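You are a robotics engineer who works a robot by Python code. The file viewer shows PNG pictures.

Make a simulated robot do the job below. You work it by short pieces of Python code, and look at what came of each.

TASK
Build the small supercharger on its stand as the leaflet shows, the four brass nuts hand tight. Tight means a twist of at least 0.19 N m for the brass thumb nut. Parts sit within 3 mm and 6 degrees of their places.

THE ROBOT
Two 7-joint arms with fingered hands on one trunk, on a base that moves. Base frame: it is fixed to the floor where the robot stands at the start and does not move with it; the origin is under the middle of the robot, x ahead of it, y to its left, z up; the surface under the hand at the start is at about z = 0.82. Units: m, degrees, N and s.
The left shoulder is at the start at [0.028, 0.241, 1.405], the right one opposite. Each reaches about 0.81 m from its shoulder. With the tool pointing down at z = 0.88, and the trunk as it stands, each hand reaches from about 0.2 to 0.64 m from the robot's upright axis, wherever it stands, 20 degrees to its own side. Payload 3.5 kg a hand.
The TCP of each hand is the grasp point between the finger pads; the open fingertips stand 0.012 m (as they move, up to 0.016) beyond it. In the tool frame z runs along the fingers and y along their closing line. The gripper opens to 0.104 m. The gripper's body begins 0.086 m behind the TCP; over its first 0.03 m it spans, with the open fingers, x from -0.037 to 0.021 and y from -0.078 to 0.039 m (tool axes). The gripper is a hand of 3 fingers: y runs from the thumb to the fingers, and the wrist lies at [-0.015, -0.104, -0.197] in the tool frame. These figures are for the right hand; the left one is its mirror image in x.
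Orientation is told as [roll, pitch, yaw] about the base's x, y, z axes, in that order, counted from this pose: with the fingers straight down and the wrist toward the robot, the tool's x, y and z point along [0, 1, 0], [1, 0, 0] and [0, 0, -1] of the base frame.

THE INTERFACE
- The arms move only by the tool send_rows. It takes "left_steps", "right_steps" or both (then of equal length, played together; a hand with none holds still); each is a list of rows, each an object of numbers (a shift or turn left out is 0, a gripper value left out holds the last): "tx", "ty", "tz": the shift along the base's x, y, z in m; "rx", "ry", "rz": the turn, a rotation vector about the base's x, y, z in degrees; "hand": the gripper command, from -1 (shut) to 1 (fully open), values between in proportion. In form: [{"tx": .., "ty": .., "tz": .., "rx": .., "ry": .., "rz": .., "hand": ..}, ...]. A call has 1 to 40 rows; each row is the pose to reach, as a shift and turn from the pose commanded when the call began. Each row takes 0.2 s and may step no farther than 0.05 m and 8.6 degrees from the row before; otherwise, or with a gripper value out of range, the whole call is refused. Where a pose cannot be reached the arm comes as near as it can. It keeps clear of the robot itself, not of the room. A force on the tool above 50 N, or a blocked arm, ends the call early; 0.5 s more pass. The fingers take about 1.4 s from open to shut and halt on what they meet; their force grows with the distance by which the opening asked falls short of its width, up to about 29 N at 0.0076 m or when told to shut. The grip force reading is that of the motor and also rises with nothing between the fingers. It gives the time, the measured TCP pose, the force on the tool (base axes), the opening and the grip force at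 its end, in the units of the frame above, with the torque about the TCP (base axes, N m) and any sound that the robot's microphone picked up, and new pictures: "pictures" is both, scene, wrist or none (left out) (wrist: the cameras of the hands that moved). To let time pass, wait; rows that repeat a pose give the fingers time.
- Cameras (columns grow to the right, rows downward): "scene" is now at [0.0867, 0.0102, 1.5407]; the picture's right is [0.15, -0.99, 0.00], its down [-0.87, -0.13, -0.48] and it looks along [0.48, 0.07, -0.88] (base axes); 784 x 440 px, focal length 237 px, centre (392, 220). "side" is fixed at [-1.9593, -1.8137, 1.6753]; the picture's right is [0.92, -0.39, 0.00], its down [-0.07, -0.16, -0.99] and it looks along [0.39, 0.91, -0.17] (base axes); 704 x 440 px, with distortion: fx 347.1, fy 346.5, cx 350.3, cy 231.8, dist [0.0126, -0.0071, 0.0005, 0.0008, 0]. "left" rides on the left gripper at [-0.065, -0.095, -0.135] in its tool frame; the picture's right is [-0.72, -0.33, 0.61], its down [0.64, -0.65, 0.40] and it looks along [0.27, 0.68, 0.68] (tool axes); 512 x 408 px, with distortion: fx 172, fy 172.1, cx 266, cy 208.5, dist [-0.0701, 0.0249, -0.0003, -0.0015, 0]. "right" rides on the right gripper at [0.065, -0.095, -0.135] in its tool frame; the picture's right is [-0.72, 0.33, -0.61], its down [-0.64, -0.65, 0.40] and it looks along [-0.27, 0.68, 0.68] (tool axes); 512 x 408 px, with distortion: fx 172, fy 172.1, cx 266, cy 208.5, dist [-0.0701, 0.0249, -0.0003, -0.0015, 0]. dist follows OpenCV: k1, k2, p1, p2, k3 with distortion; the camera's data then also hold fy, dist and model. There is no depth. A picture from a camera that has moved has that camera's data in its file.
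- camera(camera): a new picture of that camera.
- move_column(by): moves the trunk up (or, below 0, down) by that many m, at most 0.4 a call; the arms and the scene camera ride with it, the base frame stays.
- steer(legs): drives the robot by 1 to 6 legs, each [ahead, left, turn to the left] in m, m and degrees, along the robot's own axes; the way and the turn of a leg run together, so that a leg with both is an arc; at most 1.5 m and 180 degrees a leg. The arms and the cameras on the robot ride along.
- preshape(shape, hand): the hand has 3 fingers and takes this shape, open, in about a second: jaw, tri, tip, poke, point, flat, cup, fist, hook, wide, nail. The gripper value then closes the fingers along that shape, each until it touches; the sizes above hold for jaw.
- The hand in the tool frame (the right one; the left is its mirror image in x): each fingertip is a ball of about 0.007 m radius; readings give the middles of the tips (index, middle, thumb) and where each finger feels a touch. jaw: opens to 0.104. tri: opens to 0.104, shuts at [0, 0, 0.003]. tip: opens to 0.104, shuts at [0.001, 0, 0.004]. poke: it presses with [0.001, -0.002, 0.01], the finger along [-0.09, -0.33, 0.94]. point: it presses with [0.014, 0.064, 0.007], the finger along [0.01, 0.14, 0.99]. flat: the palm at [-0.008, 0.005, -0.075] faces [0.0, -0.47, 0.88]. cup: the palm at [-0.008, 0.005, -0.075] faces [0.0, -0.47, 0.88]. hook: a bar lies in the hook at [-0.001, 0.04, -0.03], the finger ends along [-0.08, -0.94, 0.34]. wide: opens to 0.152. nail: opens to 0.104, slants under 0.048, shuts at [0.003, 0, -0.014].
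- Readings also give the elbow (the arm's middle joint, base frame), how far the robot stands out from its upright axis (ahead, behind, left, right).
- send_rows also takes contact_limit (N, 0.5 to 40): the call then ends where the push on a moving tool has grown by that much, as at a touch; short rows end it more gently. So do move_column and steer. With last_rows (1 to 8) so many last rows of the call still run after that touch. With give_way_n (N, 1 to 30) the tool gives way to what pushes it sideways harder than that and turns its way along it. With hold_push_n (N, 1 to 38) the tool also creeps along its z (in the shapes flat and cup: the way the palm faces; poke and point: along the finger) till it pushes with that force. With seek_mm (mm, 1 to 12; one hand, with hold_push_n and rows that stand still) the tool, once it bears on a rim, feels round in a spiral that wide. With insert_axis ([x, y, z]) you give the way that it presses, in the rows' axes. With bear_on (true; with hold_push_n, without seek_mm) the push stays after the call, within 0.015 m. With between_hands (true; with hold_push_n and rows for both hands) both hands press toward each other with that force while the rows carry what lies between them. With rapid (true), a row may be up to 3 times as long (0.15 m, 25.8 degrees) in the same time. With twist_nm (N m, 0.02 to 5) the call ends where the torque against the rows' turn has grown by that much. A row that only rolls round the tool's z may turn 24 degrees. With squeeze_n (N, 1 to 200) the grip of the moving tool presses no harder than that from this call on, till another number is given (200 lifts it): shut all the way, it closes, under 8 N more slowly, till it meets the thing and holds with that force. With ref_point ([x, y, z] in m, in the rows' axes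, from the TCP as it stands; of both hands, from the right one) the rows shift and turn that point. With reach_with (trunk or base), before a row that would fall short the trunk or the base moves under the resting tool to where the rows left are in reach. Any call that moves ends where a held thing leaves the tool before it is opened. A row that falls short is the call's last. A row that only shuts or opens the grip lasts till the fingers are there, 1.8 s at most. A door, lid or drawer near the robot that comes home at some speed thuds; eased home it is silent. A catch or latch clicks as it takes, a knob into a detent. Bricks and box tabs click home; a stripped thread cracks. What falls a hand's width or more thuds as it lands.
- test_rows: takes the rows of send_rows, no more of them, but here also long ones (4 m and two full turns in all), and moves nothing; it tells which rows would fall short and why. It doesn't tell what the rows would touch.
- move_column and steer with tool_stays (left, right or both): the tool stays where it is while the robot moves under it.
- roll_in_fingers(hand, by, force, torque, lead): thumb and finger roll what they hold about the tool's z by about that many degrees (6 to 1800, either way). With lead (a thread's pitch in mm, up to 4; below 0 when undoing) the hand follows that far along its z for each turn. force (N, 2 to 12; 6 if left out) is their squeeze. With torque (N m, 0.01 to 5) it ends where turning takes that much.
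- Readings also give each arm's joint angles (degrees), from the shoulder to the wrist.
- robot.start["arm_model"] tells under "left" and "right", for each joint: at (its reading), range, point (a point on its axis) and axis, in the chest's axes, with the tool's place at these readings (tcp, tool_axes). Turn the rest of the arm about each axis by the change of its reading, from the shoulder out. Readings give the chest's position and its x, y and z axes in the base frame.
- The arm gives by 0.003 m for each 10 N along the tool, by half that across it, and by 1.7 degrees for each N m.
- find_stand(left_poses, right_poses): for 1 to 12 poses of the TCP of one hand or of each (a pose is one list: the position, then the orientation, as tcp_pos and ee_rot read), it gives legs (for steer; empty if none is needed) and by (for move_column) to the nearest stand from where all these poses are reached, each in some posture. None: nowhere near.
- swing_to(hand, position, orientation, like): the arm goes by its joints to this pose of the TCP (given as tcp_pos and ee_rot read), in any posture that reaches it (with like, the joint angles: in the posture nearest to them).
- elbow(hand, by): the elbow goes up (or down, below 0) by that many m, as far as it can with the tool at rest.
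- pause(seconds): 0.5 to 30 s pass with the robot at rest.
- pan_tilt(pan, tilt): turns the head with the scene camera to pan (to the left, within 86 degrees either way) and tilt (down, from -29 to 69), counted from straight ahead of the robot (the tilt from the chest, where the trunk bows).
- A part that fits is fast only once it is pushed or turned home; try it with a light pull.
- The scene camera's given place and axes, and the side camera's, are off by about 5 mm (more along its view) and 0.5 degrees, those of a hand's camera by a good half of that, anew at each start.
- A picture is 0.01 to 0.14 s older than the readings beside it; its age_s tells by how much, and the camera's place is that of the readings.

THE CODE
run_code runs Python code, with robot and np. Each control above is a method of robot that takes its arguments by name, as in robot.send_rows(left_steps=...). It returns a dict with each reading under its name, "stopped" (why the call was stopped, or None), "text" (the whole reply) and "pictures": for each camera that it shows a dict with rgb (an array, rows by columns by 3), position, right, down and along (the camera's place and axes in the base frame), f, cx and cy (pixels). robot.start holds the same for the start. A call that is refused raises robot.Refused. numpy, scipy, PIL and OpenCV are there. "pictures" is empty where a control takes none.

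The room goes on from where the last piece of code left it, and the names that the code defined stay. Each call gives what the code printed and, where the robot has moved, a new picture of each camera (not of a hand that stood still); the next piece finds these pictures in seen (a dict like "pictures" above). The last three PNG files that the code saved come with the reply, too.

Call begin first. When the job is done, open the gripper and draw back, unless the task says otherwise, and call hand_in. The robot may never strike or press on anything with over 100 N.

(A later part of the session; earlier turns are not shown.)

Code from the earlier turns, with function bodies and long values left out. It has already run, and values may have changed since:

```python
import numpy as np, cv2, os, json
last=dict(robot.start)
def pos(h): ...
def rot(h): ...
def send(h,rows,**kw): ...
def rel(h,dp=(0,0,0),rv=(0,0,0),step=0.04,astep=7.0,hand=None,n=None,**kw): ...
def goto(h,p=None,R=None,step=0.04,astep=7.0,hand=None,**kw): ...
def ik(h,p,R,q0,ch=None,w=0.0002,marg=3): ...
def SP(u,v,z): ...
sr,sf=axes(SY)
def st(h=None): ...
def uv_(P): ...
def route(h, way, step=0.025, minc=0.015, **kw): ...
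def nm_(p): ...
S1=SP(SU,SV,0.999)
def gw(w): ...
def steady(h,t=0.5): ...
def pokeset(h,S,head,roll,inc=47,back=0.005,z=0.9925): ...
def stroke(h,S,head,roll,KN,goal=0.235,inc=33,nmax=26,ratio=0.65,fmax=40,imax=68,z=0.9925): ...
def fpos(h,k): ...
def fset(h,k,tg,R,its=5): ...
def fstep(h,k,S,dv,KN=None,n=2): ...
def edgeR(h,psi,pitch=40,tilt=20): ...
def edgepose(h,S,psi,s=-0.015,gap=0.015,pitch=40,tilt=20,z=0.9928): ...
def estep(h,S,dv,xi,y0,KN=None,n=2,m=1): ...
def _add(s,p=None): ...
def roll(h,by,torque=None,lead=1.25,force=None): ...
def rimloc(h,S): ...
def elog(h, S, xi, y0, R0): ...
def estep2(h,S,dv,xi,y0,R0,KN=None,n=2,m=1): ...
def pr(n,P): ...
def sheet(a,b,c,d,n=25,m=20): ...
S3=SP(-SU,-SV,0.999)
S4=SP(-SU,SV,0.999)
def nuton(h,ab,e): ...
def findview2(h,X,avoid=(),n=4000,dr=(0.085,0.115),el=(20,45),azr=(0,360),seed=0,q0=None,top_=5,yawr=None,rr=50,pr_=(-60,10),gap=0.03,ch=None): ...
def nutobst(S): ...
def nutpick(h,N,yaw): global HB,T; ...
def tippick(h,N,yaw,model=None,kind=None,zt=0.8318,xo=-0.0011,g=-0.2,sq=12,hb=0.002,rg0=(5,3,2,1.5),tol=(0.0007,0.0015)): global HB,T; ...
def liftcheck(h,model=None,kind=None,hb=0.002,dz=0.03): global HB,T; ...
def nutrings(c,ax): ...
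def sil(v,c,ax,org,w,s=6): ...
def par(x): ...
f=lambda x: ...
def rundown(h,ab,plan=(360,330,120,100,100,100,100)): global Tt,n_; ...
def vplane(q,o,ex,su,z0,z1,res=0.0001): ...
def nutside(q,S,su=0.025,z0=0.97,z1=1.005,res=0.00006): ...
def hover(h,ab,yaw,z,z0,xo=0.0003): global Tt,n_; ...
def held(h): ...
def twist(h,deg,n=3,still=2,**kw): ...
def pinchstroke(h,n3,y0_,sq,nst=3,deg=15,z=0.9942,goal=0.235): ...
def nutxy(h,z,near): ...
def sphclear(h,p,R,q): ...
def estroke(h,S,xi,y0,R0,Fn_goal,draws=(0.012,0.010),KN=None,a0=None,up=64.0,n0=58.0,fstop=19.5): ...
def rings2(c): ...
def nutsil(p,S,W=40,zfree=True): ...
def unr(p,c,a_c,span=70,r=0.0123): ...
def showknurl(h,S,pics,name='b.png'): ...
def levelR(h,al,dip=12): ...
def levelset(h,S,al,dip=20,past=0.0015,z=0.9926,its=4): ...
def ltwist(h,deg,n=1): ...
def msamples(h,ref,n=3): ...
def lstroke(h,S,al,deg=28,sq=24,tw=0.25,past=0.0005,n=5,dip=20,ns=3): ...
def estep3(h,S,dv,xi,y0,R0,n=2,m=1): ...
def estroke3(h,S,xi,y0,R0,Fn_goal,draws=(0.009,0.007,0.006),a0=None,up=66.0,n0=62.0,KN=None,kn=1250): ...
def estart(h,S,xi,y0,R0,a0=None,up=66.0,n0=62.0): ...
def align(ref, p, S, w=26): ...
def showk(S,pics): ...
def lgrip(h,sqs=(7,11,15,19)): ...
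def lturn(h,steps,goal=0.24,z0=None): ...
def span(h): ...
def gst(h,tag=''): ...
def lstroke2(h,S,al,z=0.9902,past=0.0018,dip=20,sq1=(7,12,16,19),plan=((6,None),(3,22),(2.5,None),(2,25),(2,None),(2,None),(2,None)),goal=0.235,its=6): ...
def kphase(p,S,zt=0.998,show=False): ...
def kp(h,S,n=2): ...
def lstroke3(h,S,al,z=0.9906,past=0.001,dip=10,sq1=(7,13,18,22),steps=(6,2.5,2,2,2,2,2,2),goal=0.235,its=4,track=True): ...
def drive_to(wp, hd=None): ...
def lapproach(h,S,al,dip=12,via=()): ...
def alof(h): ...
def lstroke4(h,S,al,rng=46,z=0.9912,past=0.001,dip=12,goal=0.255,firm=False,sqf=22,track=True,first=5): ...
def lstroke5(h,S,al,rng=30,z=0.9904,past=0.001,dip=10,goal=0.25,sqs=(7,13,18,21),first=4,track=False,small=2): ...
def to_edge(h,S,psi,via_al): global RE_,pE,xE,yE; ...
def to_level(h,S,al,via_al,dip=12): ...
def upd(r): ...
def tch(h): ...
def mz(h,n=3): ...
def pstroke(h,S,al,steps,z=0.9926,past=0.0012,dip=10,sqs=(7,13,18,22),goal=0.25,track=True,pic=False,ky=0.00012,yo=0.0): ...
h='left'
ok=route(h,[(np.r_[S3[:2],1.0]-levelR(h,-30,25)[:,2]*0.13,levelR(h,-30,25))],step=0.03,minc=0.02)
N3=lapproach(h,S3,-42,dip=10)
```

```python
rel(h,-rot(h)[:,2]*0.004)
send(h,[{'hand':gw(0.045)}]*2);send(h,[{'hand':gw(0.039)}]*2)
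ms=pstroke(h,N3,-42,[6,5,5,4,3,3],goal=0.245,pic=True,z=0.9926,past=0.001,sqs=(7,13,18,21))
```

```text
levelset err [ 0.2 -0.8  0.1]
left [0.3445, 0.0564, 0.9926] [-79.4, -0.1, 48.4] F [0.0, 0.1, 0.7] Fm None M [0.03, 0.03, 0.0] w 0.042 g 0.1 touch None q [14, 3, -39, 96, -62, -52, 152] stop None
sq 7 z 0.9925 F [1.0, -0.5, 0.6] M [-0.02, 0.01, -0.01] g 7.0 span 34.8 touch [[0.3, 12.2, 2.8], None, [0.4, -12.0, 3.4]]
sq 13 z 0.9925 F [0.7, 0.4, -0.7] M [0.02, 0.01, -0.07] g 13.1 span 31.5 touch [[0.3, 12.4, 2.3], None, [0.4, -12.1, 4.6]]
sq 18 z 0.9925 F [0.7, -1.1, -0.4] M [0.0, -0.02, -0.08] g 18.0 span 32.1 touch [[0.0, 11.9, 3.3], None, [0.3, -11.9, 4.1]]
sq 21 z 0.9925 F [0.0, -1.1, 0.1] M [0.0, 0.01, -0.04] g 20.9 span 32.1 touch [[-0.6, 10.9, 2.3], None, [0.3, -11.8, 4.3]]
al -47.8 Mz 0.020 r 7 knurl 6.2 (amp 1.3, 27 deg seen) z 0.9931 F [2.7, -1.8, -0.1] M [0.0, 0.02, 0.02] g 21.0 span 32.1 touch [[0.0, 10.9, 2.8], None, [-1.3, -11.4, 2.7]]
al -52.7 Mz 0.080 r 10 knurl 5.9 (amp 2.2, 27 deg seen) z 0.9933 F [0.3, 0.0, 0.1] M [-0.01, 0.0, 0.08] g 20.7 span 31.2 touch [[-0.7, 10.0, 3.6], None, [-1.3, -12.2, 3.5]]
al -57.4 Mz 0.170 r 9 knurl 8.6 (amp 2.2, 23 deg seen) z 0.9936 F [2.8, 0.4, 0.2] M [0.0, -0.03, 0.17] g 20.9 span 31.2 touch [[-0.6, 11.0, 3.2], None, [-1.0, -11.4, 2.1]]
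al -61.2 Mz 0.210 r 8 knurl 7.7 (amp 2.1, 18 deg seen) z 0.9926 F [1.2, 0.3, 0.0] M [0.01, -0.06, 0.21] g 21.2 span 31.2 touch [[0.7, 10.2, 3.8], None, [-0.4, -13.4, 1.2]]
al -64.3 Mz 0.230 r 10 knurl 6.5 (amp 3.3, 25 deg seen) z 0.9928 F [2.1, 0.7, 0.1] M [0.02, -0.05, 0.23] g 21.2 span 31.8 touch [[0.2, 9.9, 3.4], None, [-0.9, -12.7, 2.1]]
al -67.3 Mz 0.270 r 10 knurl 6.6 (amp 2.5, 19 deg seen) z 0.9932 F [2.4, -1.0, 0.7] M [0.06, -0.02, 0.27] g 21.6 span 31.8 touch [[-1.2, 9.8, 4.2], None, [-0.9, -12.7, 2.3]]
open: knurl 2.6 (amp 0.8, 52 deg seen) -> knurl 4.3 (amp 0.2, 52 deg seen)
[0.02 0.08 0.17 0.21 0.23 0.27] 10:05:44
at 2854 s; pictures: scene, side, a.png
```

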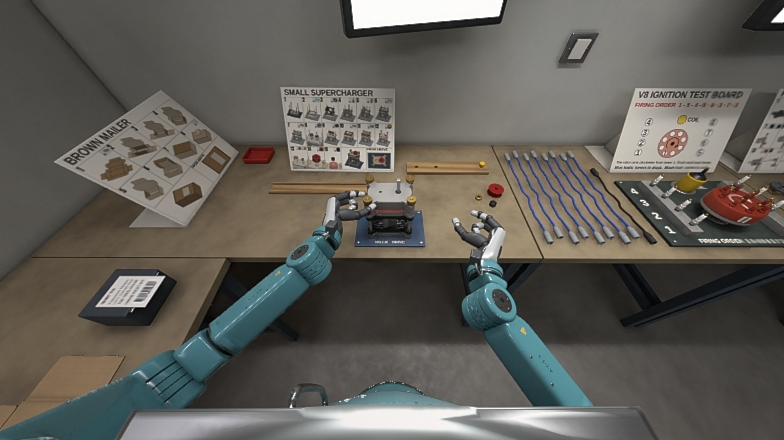

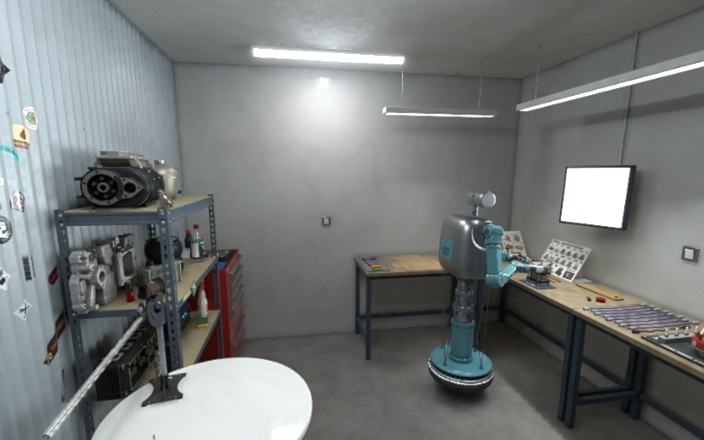

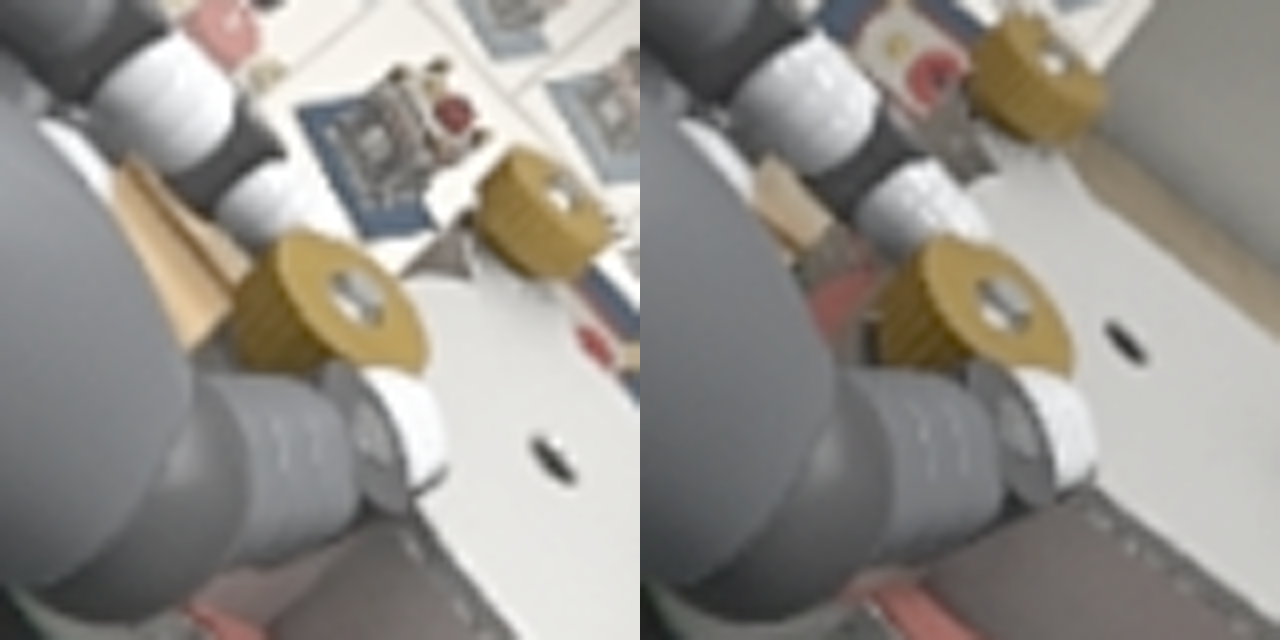

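```python
rel('left',-rot('left')[:,2]*0.06,step=0.015)
RL=levelR('left',-75,10);RR=levelR('right',48,10)
print(route('left',[(SP(-0.20,-0.09,1.02),RL)],step=0.03,minc=0.02))
print(route('right',[(SP(0.20,-0.09,1.02),RR)],step=0.03,minc=0.02))
st('left');st('right')
x,y,a=last['robot x, y, heading'];print(x,y,a)
drive_to([np.array([x,y])+sf[:2]*0.13])
print(uv_(pos('left')),uv_(pos('right')))
for al in (125,110,95,80,65):
    R=levelR('right',al,10);p=np.r_[S1[:2],0.9928]-R[:,2]*0.002
    q,e=ik('right',p,R,last['right_joint angles']);print(al,q.round(0),round(e,4),sphclear('right',p,R,q))
for al in (-95,-110,-125,-140):
    R=levelR('left',al,10);p=np.r_[S4[:2],0.9928]-R[:,2]*0.002
    q,e=ik('left',p,R,last['left_joint angles']);print(al,q.round(0),round(e,4),sphclear('left',p,R,q))
```

```text
worst (0.083, 'nuts', 1, array([0.327, 0.142, 1.01 ]))
True
worst (0.129, 'nuts', 1, array([ 0.227, -0.172,  1.008]))
True
left [0.3333, 0.2021, 1.0208] [-79.8, -0.3, 15.1] F [-0.4, 0.0, 0.5] Fm None M [0.0, 0.0, -0.01] w 0.0375 g 0.2 touch None q [9, 50, -29, 109, -20, -10, 150] stop None
right [0.2421, -0.1866, 1.0206] [80.0, 0.7, -42.1] F [-0.8, 0.8, 0.0] Fm None M [-0.04, -0.01, -0.01] w 0.0387 g 0.0 touch None q [8, 49, -29, 111, -20, -12, 149] stop None
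-0.212 0.1191 -13.0
[-0.0885, 0.0968, -12.6] [ 0.0005 -0.4749  0.    ] None
[-0.2026  0.0378  1.019 ] [0.1969 0.042  1.0191]
125 [ 67.   8. -81.  11. -20.  89. 148.] 0.0185 [  2   2  28  28  51  62  78 114 154 147 146 155 151]
110 [ 54.  22. -58.  43. -37.  68. 159.] 0.0 [  2   2  28  28  50  62  78 114 154 148 146 158 171]
95 [ 45.  33. -57.  69. -35.  41. 163.] 0.0 [  2   2  28  28  51  62  78 114 154 142 146 158 179]
80 [ 40.  40. -61.  86. -22.  16. 155.] 0.0 [  2   2  28  28  50  62  78 104 135 124 129 138 176]
65 [ 28.  38. -52.  98. -20.  -5. 146.] 0.0 [  2   2  28  22  51  44  59  82 113 106 109 116 166]
-95 [ 21.  31. -36.  95.  88. -14.  29.] 0.0 [  2   2  28  24  51  49  64  87 118 110 113 121 164]
-110 [ 40.  38. -58.  81. -31.  24. 162.] 0.0 [  2   2  28  28  50  62  78 109 140 128 133 143 175]
-125 [ 48.  30. -57.  62. -36.  50. 162.] 0.0 [  2   2  28  28  51  62  78 114 154 146 146 158 176]
-140 [ 60.  15. -60.  27. -36.  79. 154.] 0.0 [  2   2  28  28  50  62  78 114 154 148 146 158 161]
at 2859 s; pictures: scene, right, left, side
```

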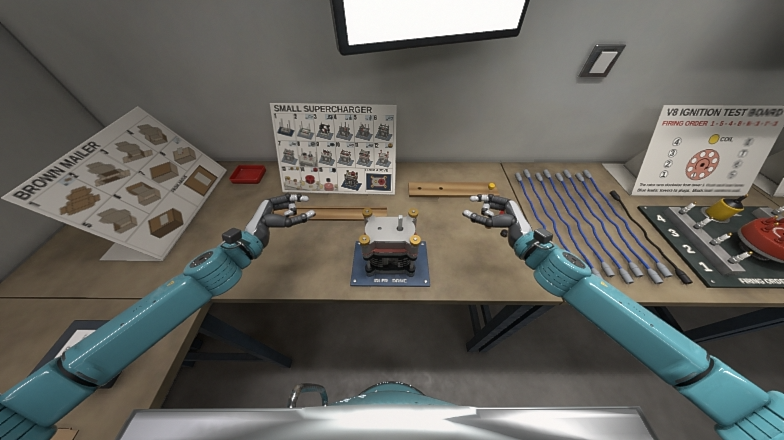

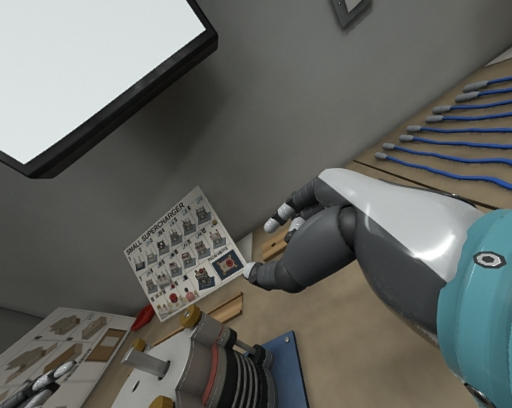

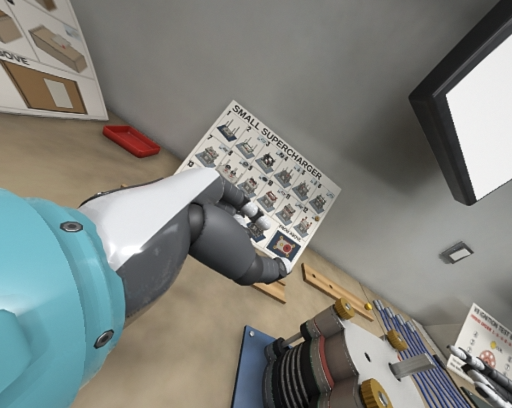

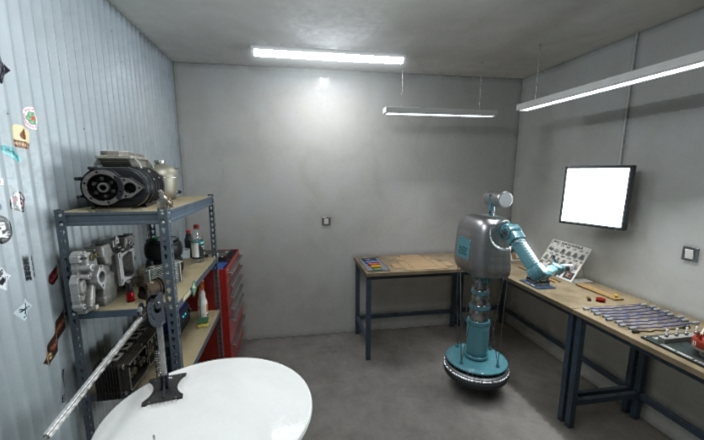

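```python
h='right'
N1_=lapproach(h,S1,105,dip=10,via=[(np.r_[S1[:2],1.0]-levelR(h,85,10)[:,2]*0.10,levelR(h,85,10))]);print(N1_)
```

```text
worst (0.04, 'nuts', 0, array([ 0.413, -0.121,  1.001]))
right [0.4123, -0.1227, 1.0005] [80.2, 0.0, 15.1] F [1.2, 0.7, -0.6] Fm None M [-0.07, -0.01, 0.01] w 0.0387 g 0.1 touch None q [58, 28, -68, 43, -24, 66, 155] stop None
pos [ 0.401 -0.079  0.998] yaw 90.00 tilt(x,y) 0.00 0.00 uv [58.5 42. ] n [52] mad 0.50 sd [0.38 0.37]
nominal [ 0.4016 -0.0786  0.999 ]
[ 0.401 -0.079  0.998]
at 2862 s; pictures: scene, right, side, a.png
```

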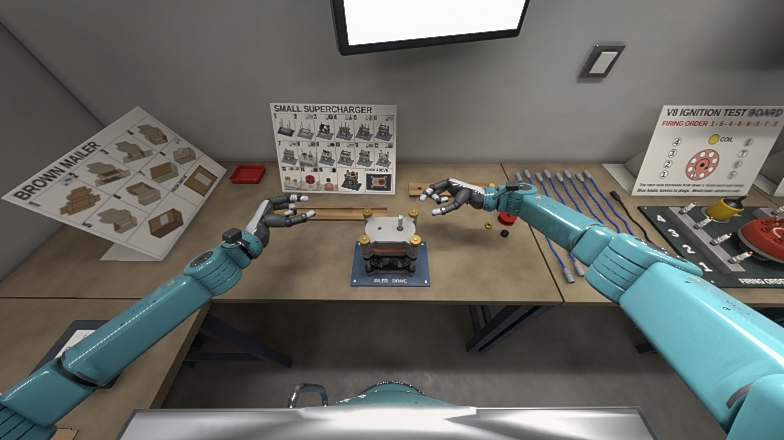

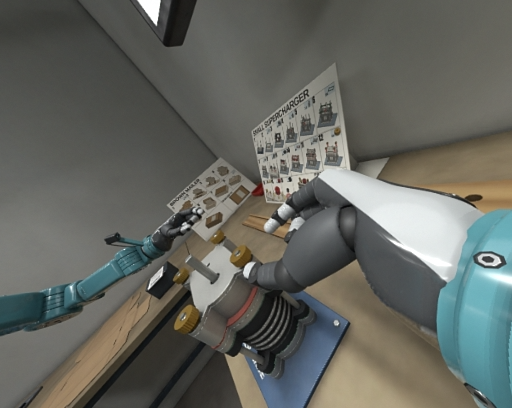

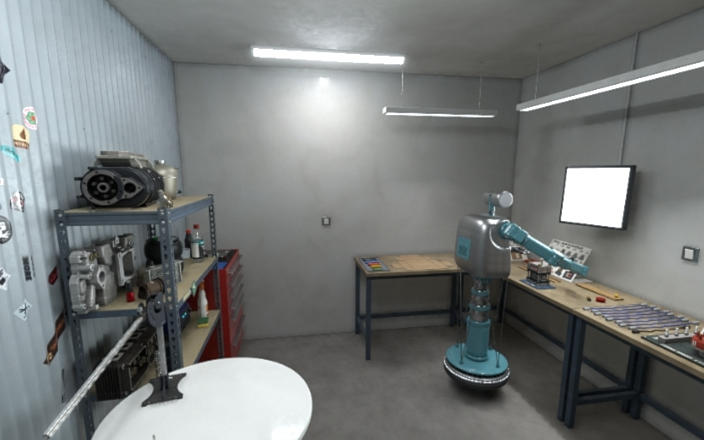

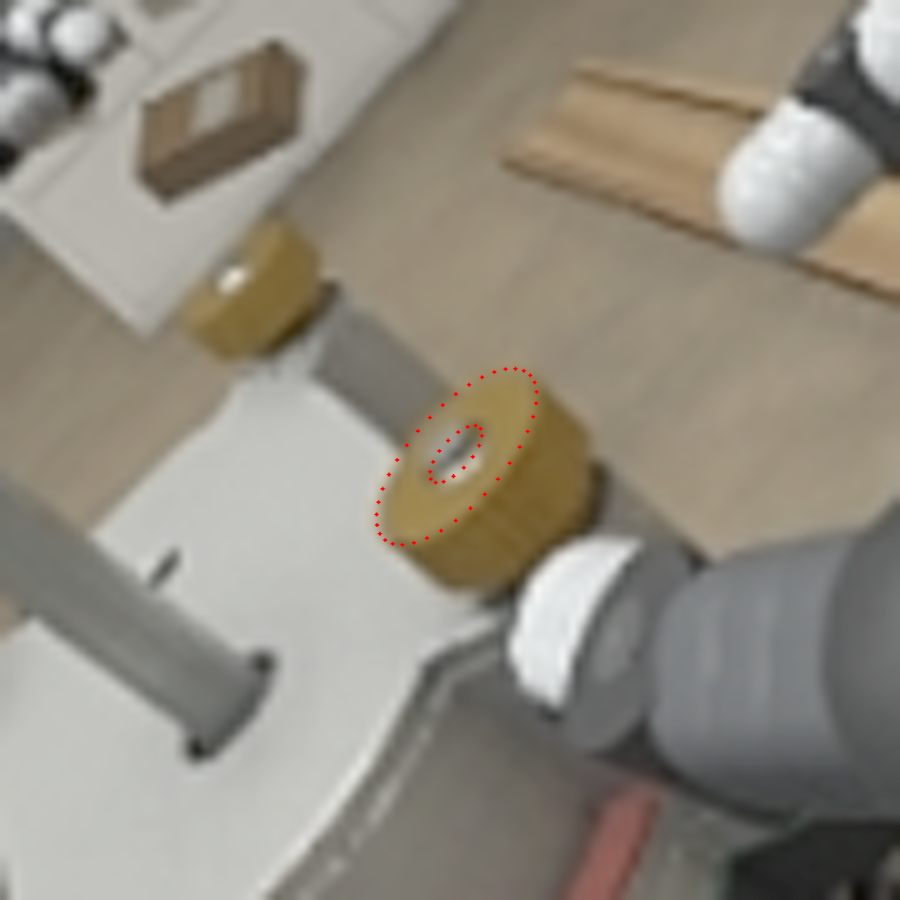

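```python
ms=pstroke(h,N1_,107,[6,5,5,4,3,3,3],goal=0.25,pic=True,z=0.9928,past=0.001,sqs=(7,13,18,22))
```

```text
levelset err [-1.  -1.2 -1.1]
right [0.4019, -0.079, 0.9944] [80.0, 0.0, 17.2] F [0.4, -0.6, 0.2] Fm None M [-0.02, 0.01, 0.01] w 0.0387 g 0.0 touch None q [57, 27, -70, 50, -25, 60, 156] stop None
sq 7 z 0.9945 F [0.6, 1.1, 0.3] M [0.02, 0.01, -0.01] g 6.8 span 33.8 touch [[1.2, 11.1, 2.3], None, [-0.1, -13.2, 2.5]]
sq 13 z 0.9947 F [-0.7, 1.8, 1.0] M [-0.02, 0.05, 0.05] g 12.5 span 33.2 touch [[-0.4, 11.0, 3.1], None, [0.4, -13.4, 2.8]]
sq 18 z 0.9943 F [-0.6, 1.0, 0.7] M [0.0, 0.0, 0.02] g 18.1 span 32.9 touch [[0.8, 10.6, 3.5], None, [-0.4, -12.6, 3.8]]
sq 22 z 0.9941 F [-1.8, 0.9, 0.0] M [-0.02, 0.09, 0.04] g 22.2 span 32.3 touch [[2.7, 10.2, 2.5], None, [1.6, -13.2, 4.0]]
al 101.1 Mz 0.100 r 8 knurl 3.8 (amp 0.6, 24 deg seen) z 0.9942 F [-1.8, 1.1, -0.1] M [-0.04, 0.11, 0.1] g 21.7 span 32.7 touch [[2.8, 11.4, 3.3], None, [0.8, -13.4, 4.2]]
al 96.4 Mz 0.050 r 11 knurl 8.7 (amp 0.5, 24 deg seen) z 0.9947 F [-0.1, 2.0, 0.4] M [-0.01, 0.11, 0.05] g 21.6 span 32.0 touch [[2.7, 10.4, 2.8], None, [1.0, -12.6, 3.4]]
al 90.8 Mz 0.030 r 11 knurl 3.8 (amp 1.2, 20 deg seen) z 0.9944 F [1.3, -0.3, -0.3] M [0.01, 0.05, 0.03] g 21.4 span 31.8 touch [[2.6, 10.0, 2.5], None, [0.8, -11.7, 3.2]]
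al 87.3 Mz 0.070 r 13 knurl 6.1 (amp 1.5, 20 deg seen) z 0.9931 F [1.2, -0.9, 0.6] M [0.03, 0.07, 0.07] g 21.9 span 31.3 touch [[3.5, 10.8, 3.2], None, [0.7, -11.5, 3.6]]
al 84.2 Mz 0.070 r 9 knurl 10.2 (amp 0.7, 21 deg seen) z 0.9933 F [0.5, 1.5, 0.1] M [0.04, 0.09, 0.07] g 21.8 span 31.3 touch [[2.3, 11.4, 3.1], None, [-0.7, -11.8, 3.0]]
al 81.3 Mz 0.090 r 10 knurl 11.2 (amp 1.4, 21 deg seen) z 0.9931 F [1.1, -1.4, 0.4] M [0.01, 0.06, 0.09] g 22.4 span 31.3 touch [[2.4, 12.5, 2.9], None, [-0.2, -12.2, 3.3]]
al 78.2 Mz 0.130 r 10 knurl 8.7 (amp 2.3, 26 deg seen) z 0.9953 F [-3.1, -2.0, 3.2] M [-0.01, -0.02, 0.13] g 22.4 span 30.2 touch [[0.9, 13.1, 4.2], None, None]
open: knurl 6.0 (amp 1.2, 52 deg seen) -> knurl 11.6 (amp 2.3, 52 deg seen)
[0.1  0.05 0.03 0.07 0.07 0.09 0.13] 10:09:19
at 2880 s; pictures: scene, right, side, a.png
```

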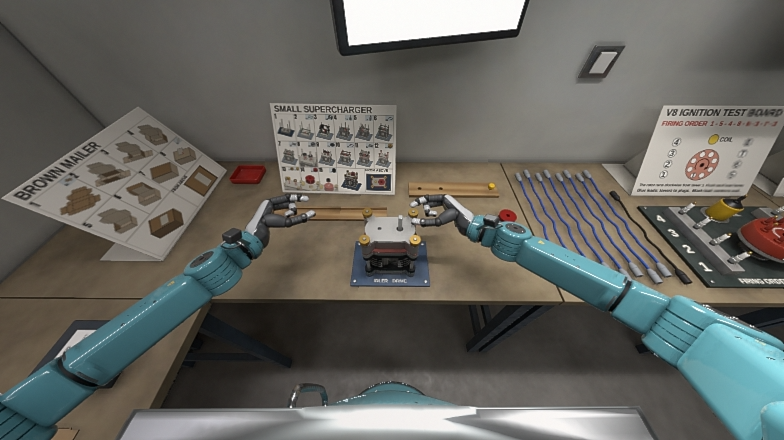

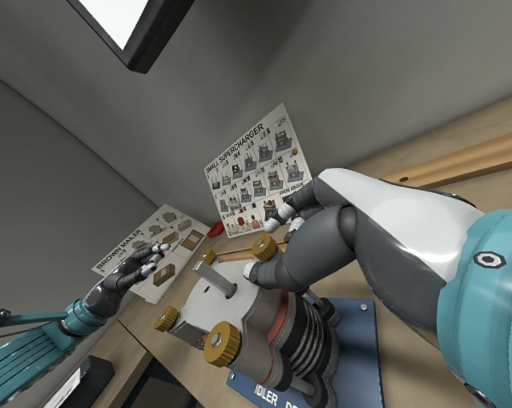

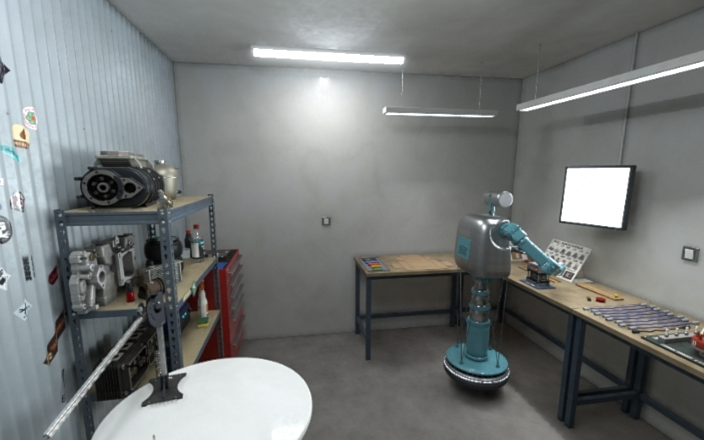

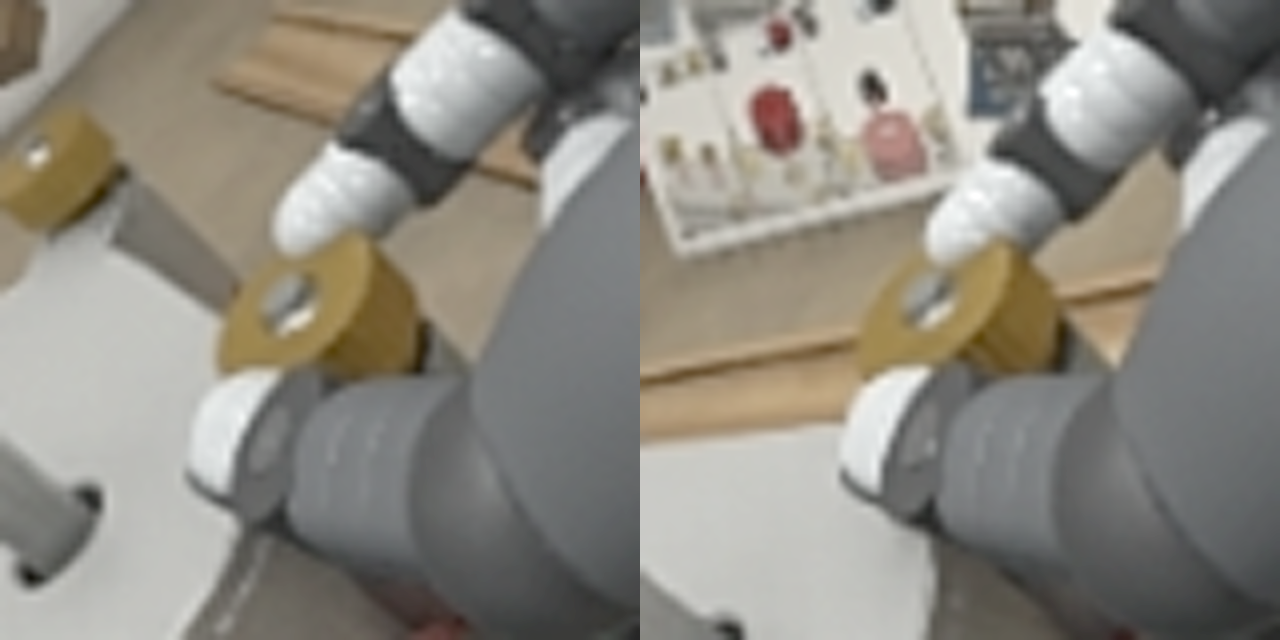

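```python
def again(h):
    rel(h,-rot(h)[:,2]*0.005);send(h,[{'hand':gw(0.045)}]*2);send(h,[{'hand':gw(0.039)}]*2)
again(h)
ms=pstroke(h,N1_,107,[6,6,5,5,4],goal=0.25,pic=True,z=0.9918,past=0.001,sqs=(7,13,19),track=False)
```

```text
levelset err [ 0.3 -0.5 -0.5]
right [0.4006, -0.0802, 0.9927] [80.2, -0.2, 16.9] F [0.0, 0.0, 0.3] Fm None M [-0.01, 0.02, 0.01] w 0.0417 g 0.1 touch None q [57, 28, -71, 51, -23, 59, 155] stop None
sq 7 z 0.9937 F [6.6, -10.8, 0.7] M [0.06, 0.03, 0.41] g 0.1 span 19.7 touch []
open: knurl 8.5 (amp 0.4, 52 deg seen) -> knurl 2.9 (amp 0.1, 52 deg seen)
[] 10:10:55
at 2891 s; pictures: scene, right, side, a.png
```

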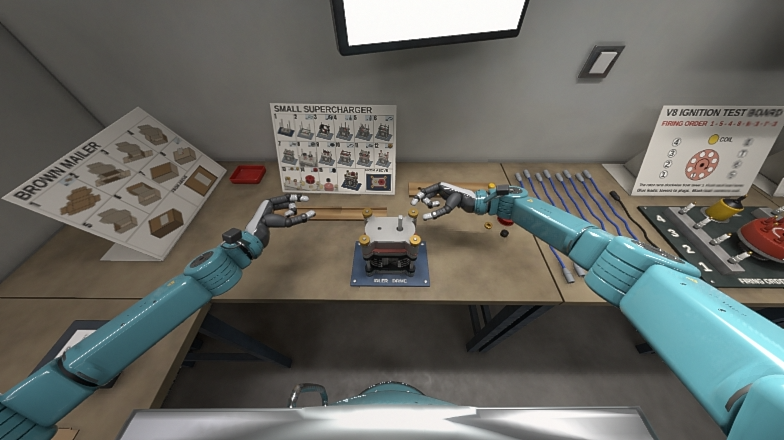

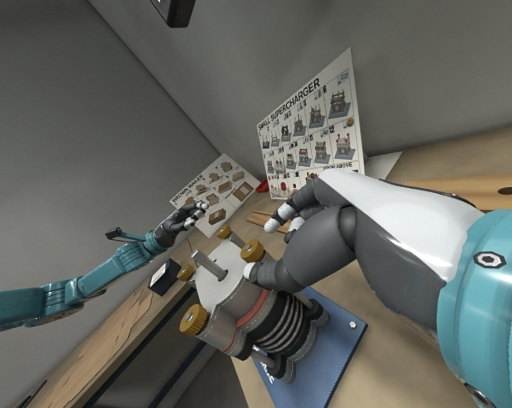

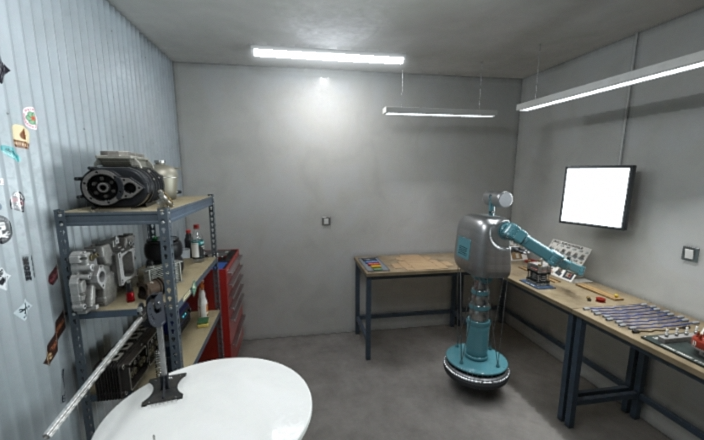

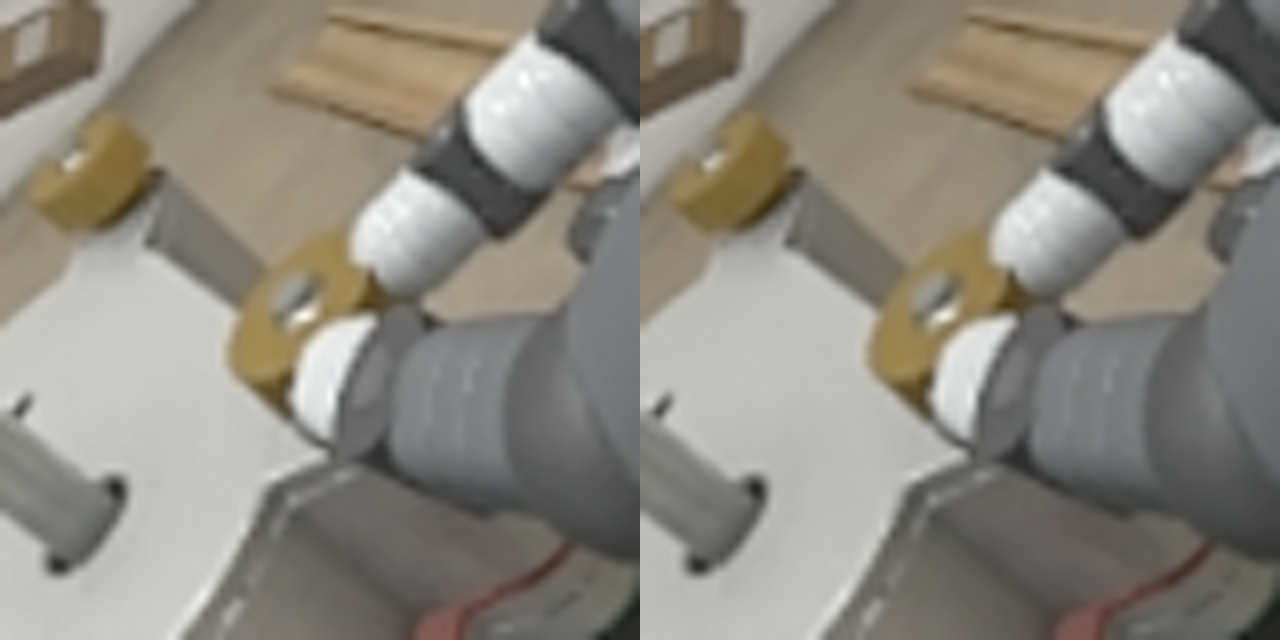

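```python
again(h)
ms=pstroke(h,N1_,108,[6,6,5,5,4],goal=0.25,pic=True,z=0.9930,past=0.0015,sqs=(7,13,19),track=False)
```

```text
levelset err [0.5 0.5 0.1]
right [0.4009, -0.0817, 0.9929] [80.2, 0.4, 18.2] F [-0.3, -0.2, -0.7] Fm None M [-0.02, 0.01, 0.03] w 0.0414 g 0.0 touch None q [58, 27, -72, 49, -23, 61, 155] stop None
sq 7 z 0.9945 F [2.8, -11.1, 2.3] M [0.04, 0.05, -0.07] g 0.4 span 31.4 touch [[-0.2, 12.4, 5.6], None, [0.1, -9.8, 3.6]]
sq 13 z 0.9950 F [2.9, -8.9, 4.8] M [0.08, 0.01, -0.04] g 12.5 span 27.8 touch [[0.5, 13.1, 5.1], None, [-0.4, -10.3, 4.7]]
sq 19 z 0.9948 F [3.3, -13.2, 6.2] M [0.12, -0.03, -0.16] g 19.0 span 24.9 touch [[0.0, 12.7, 3.6], None, [0.3, -10.4, 2.0]]
al 102.1 Mz -0.140 r 13  z 0.9949 F [2.3, -15.0, 4.3] M [-0.05, -0.01, -0.14] g 18.9 span 24.9 touch [[0.3, 14.6, 4.6], None, [0.3, -8.7, 3.4]]
open: knurl 10.3 (amp 1.0, 52 deg seen) -> knurl 1.3 (amp 0.4, 52 deg seen)
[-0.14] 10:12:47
at 2902 s; pictures: scene, right, side, a.png
```

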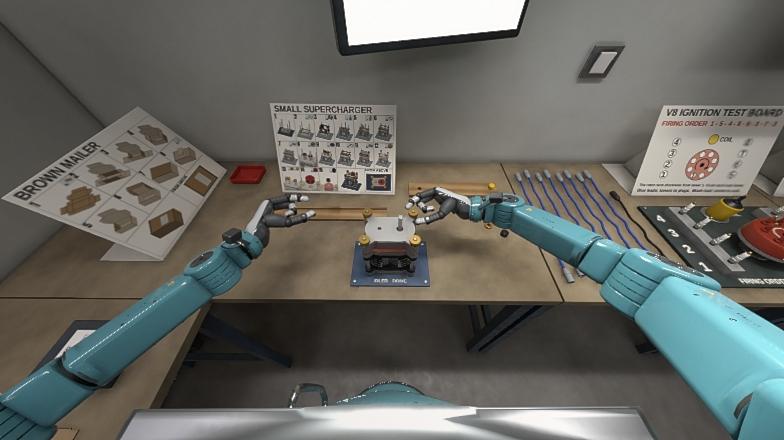

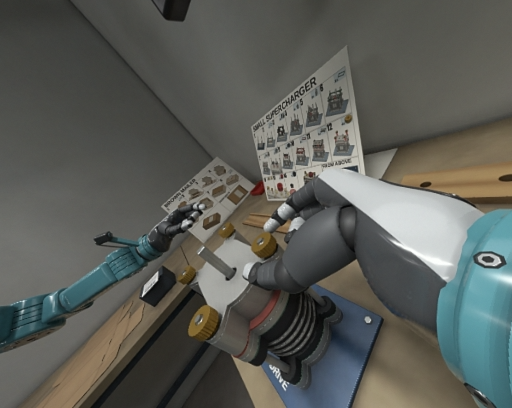

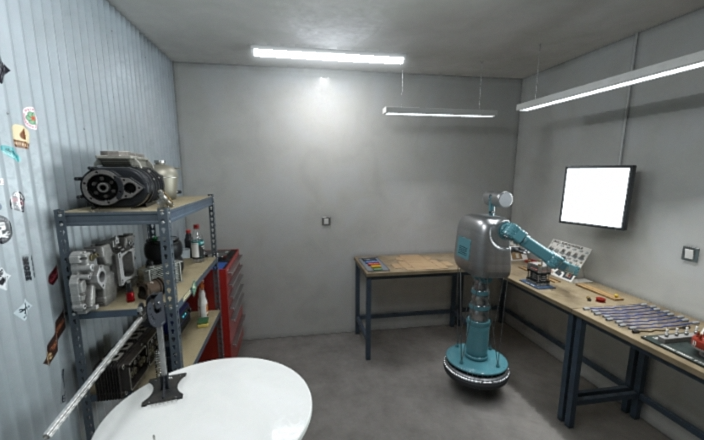

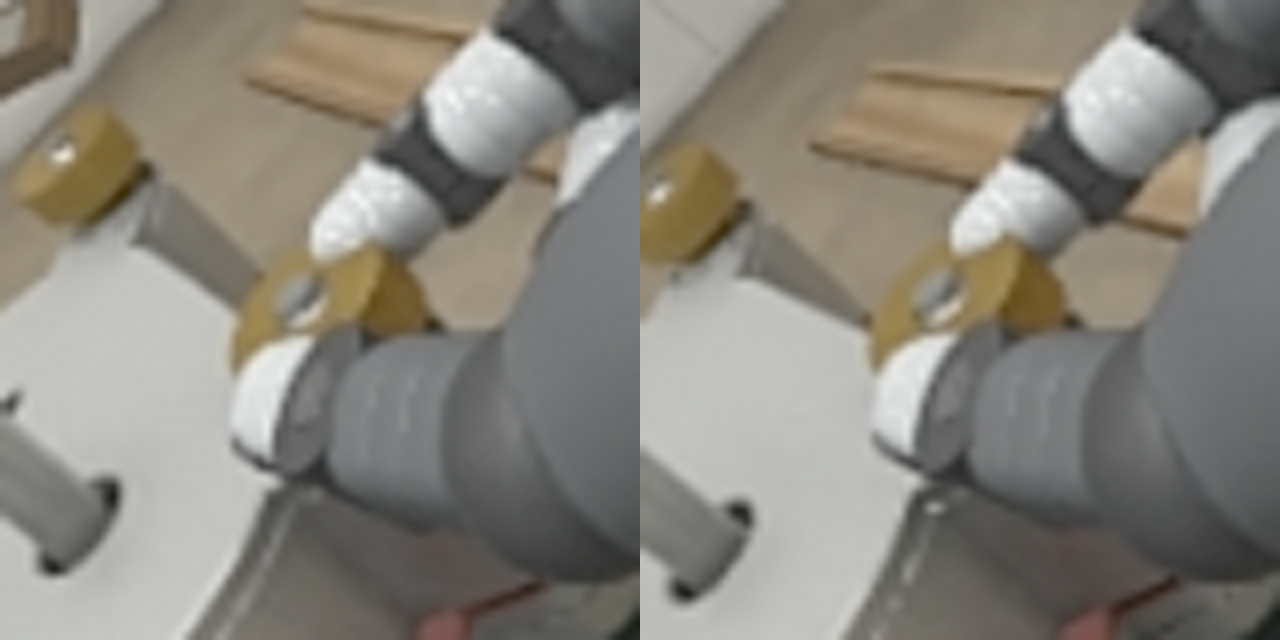

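```python
again(h)
steady(h,2.0);steady(h,2.0)
ms=pstroke(h,N1_,107,[6,6,5,5,4],goal=0.25,pic=True,z=0.9930,past=0.0032,sqs=(7,13,19),track=False,yo=-0.0008)
```

```text
ratio 1.1 F [-0.9 -0.1  0. ] Fm [-0.07  0.08 -0.04] M [-0.01, 0.01, -0.03] g 0.1 w 0.0422 z 0.9938 None
  ratio 1.1 F [0.3 0.7 0. ] Fm [-0.14  0.17 -0.11] M [0.03, 0.0, -0.01] g 0.1 w 0.0422 z 0.9937 None
levelset err [ 0.2  0.6 -0.5]
right [0.4015, -0.0795, 0.9944] [80.2, 0.2, 16.9] F [-0.2, -0.3, 0.1] Fm None M [0.02, -0.01, 0.01] w 0.042 g 0.0 touch None q [57, 28, -71, 51, -23, 59, 155] stop None
sq 7 z 0.9975 F [8.8, -6.4, 2.2] M [-0.03, -0.03, 0.04] g 7.0 span 28.2 touch [[1.0, 8.9, 3.8], None, [-0.6, -14.4, 4.2]]
   centred z 1.0044 F [9.6, 2.5, 21.1] M [0.64, 0.15, -0.36] g 7.0 span 9.4 touch []
sq 13 z 1.0024 F [1.0, -1.2, 15.2] M [0.04, 0.02, -0.02] g 12.8 span 7.4 touch [[0.2, -1.5, 2.6], None, None]
open: knurl 9.4 (amp 0.2, 52 deg seen) -> knurl 0.5 (amp 0.9, 20 deg seen)
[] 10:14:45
at 2918 s; pictures: scene, right, side, a.png
```

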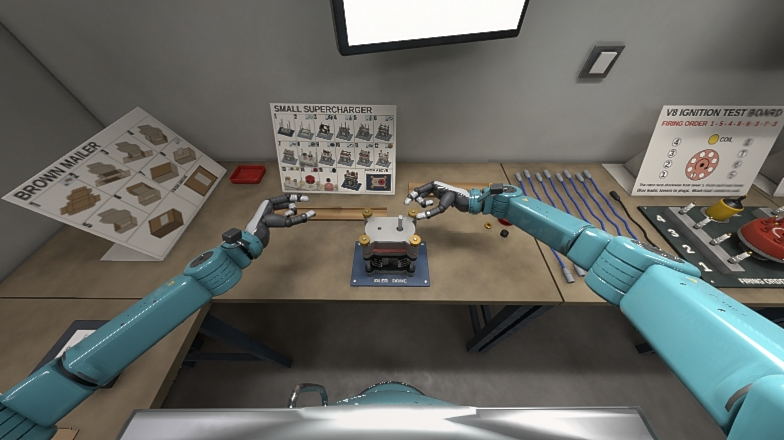

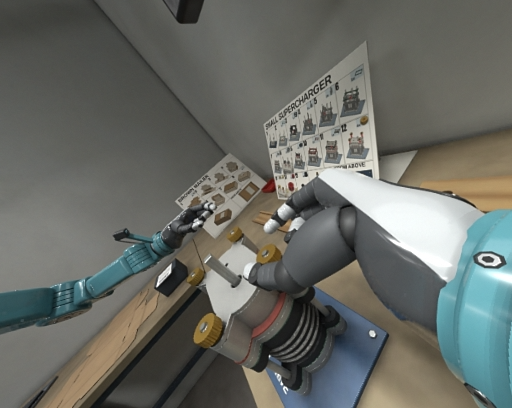

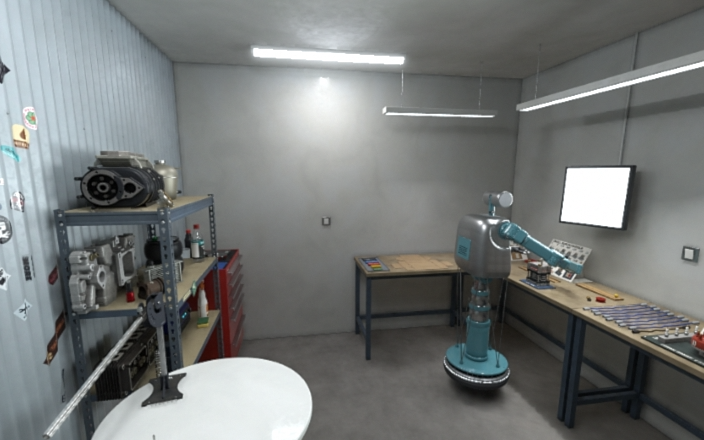

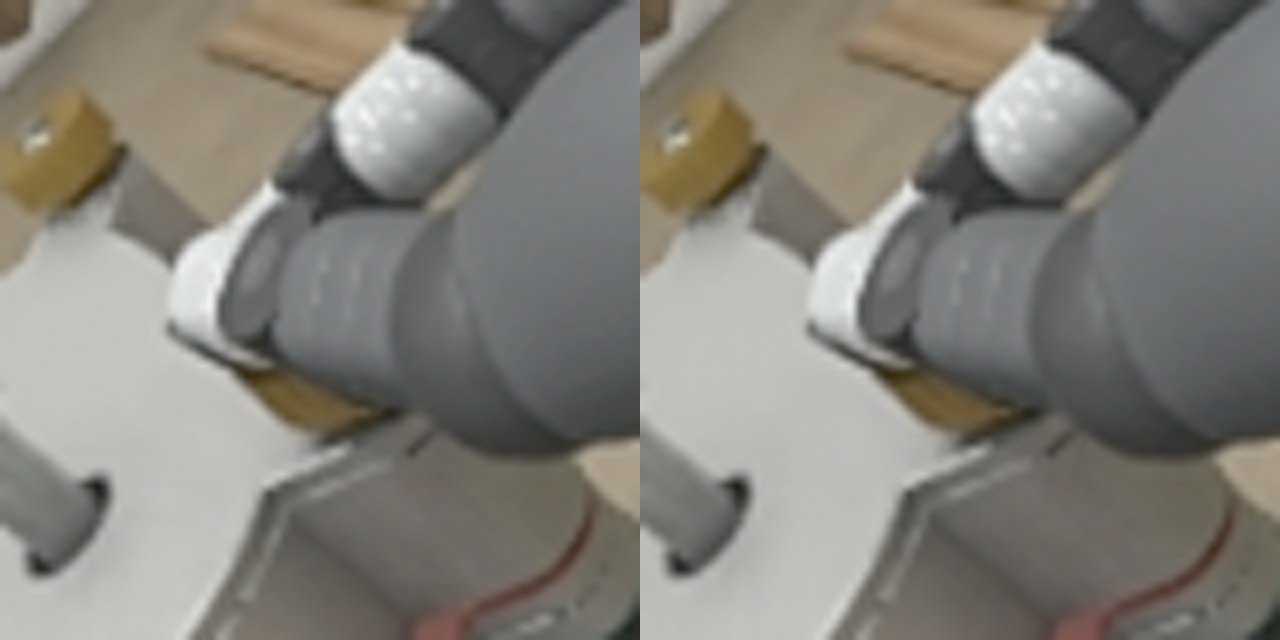

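```python
st(h)
rel(h,[0,0,0.008]);rel(h,-rot(h)[:,2]*0.07,step=0.02);st(h)
for psi in (5,15,28,40):
    p_,R_,x_,y_=edgepose(h,S1,psi,s=-0.015,gap=0.0)
    for da in (-0.012,0.012):
        q,e=ik(h,p_+y_*da,R_,last['right_joint angles']);print(psi,da,q.round(0),round(e,4),sphclear(h,p_+y_*da,R_,q))
print(last['right_joint angles'])
```

```text
right [0.4056, -0.0814, 1.0049] [80.8, -0.4, 16.8] F [-0.2, -0.5, 0.0] Fm [-0.01, -0.16, 0.49] M [0.0, 0.01, 0.02] w 0.0374 g 0.0 touch None q [58, 28, -71, 51, -22, 59, 156] stop None
right [0.4218, -0.146, 1.013] [80.2, -0.2, 16.8] F [0.7, -0.2, 0.9] Fm None M [0.04, 0.02, -0.01] w 0.0374 g 0.0 touch None q [64, 22, -71, 26, -22, 77, 153] stop None
5 -0.012 [ 52.  32. -86.  94. -34. -51.  79.] 0.0 [42 31 23 16 -8 19 15 14 32 -1  7 36 91]
5 0.012 [ 55.  29. -87.  88. -33. -49.  81.] 0.0 [ 62  43  43  17   1   5   3  10  15 -22  -8  19  74]
15 -0.012 [ 54.  34. -86.  91. -37. -38.  82.] 0.0 [ 42  31  23  16  -9  20  21  28  45   9  20  48 102]
15 0.012 [ 57.  30. -88.  85. -37. -36.  84.] 0.0 [ 62  44  44  18   1   5   2  24  30 -10   7  33  85]
28 -0.012 [ 56.  35. -86.  86. -50. -20.  93.] 0.0 [ 42  31  23  16  -9  19  21  47  64  27  39  68 115]
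28 0.012 [ 58.  30. -86.  80. -50. -18.  95.] 0.0 [62 44 43 17  1  5  3 31 49  8 26 52 96]
40 -0.012 [ 43.  29. -60.  78. -63.   8.  89.] 0.0 [ 42  31  23  16  -8  19  21  53  81  44  57  85 118]
40 0.012 [ 44.  24. -59.  73. -67.  10.  91.] 0.0 [62 43 44 17  1  5  2 31 66 26 41 69 97]
[63.7, 22.1, -70.7, 26.3, -22.1, 76.9, 153.0]
at 2920 s; pictures: scene, right, side
```

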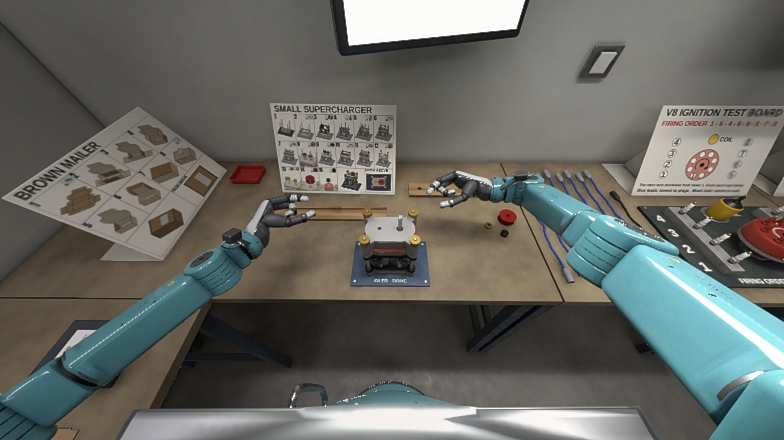

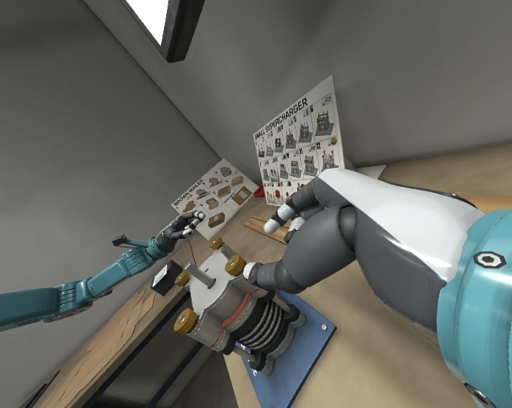

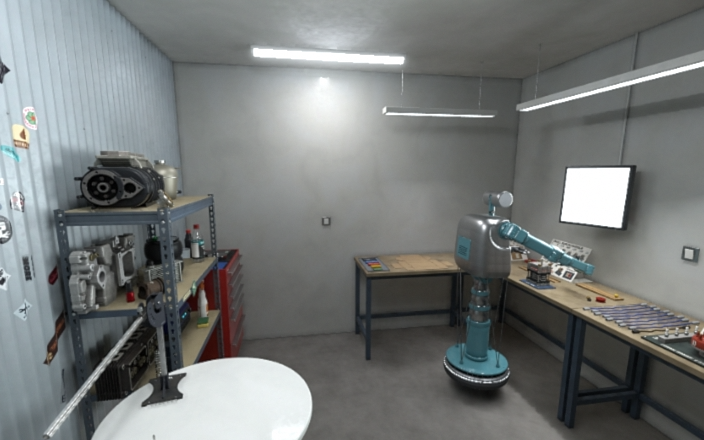

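```python
pE,RE_,xE,yE=edgepose(h,S1,38,s=-0.015,gap=0.05)
ok=route(h,[(SP(0.17,0.05,1.02),levelR(h,75,20))],step=0.03,minc=0.02)
upd(robot.preshape(shape='jaw',hand=h));send(h,[{'hand':gw(0.022)}]*2)
ok=ok and route(h,[(pE-yE*0.04-xE*0.02+[0,0,0.04],levelR(h,55,35)),(pE,RE_)],step=0.03,minc=0.02)
print(ok);st(h)
if ok:
    goto(h,pE+xE*0.028,RE_,step=0.016)
    KP=[estart(h,S1,xE,yE,RE_,up=65.5)]
    p0,res=estroke3(h,S1,xE,yE,RE_,12,draws=(0.012,0.009),up=65.5,kn=1500)
    KP.append(estart(h,S1,xE,yE,RE_,up=65.5));showk(S1,KP)
```

```text
worst (0.079, 'nuts', 0, array([ 0.409, -0.16 ,  1.015]))
worst (0.042, 'nuts', 4, array([ 0.515, -0.122,  0.93 ]))
goto err [-0.0025  0.0015 -0.0009] [ 0.2 -0.   0. ]
True
right [0.5128, -0.1221, 0.9293] [-25.3, -37.3, 54.0] F [0.6, 0.2, -0.4] Fm None M [0.0, 0.0, 0.01] w 0.0228 g 0.1 touch None q [41, 21, -44, 65, -70, 21, 85] stop None
start [ 62.4 -68.   65.7] 
Fn 4.9 Ft 2.2 Fz -1.4 |F| 5.5 mu 0.46 tau 0.028 | inst 9.0 3.8 axis [ 51.7 -66.6  67.4] wall 5
Fn 16.4 Ft 4.2 Fz -5.2 |F| 17.7 mu 0.26 tau 0.052 | inst 10.3 -0.2 axis [ 51.3 -66.7  63.2] wall 12
Fn 9.0 Ft 7.2 Fz -1.1 |F| 11.5 mu 0.80 tau 0.089 | inst 9.1 5.8 axis [ 54.8 -57.8  67.8] wall 11
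Fn 12.2 Ft 7.6 Fz -3.9 |F| 14.9 mu 0.62 tau 0.095 | inst 7.7 1.4 axis [ 56.8 -47.6  69.8] wall 8
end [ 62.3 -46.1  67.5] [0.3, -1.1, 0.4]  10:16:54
knurl phase cw [3.4 5.3]
at 2936 s; pictures: scene, right, side, a.png, b.png
```

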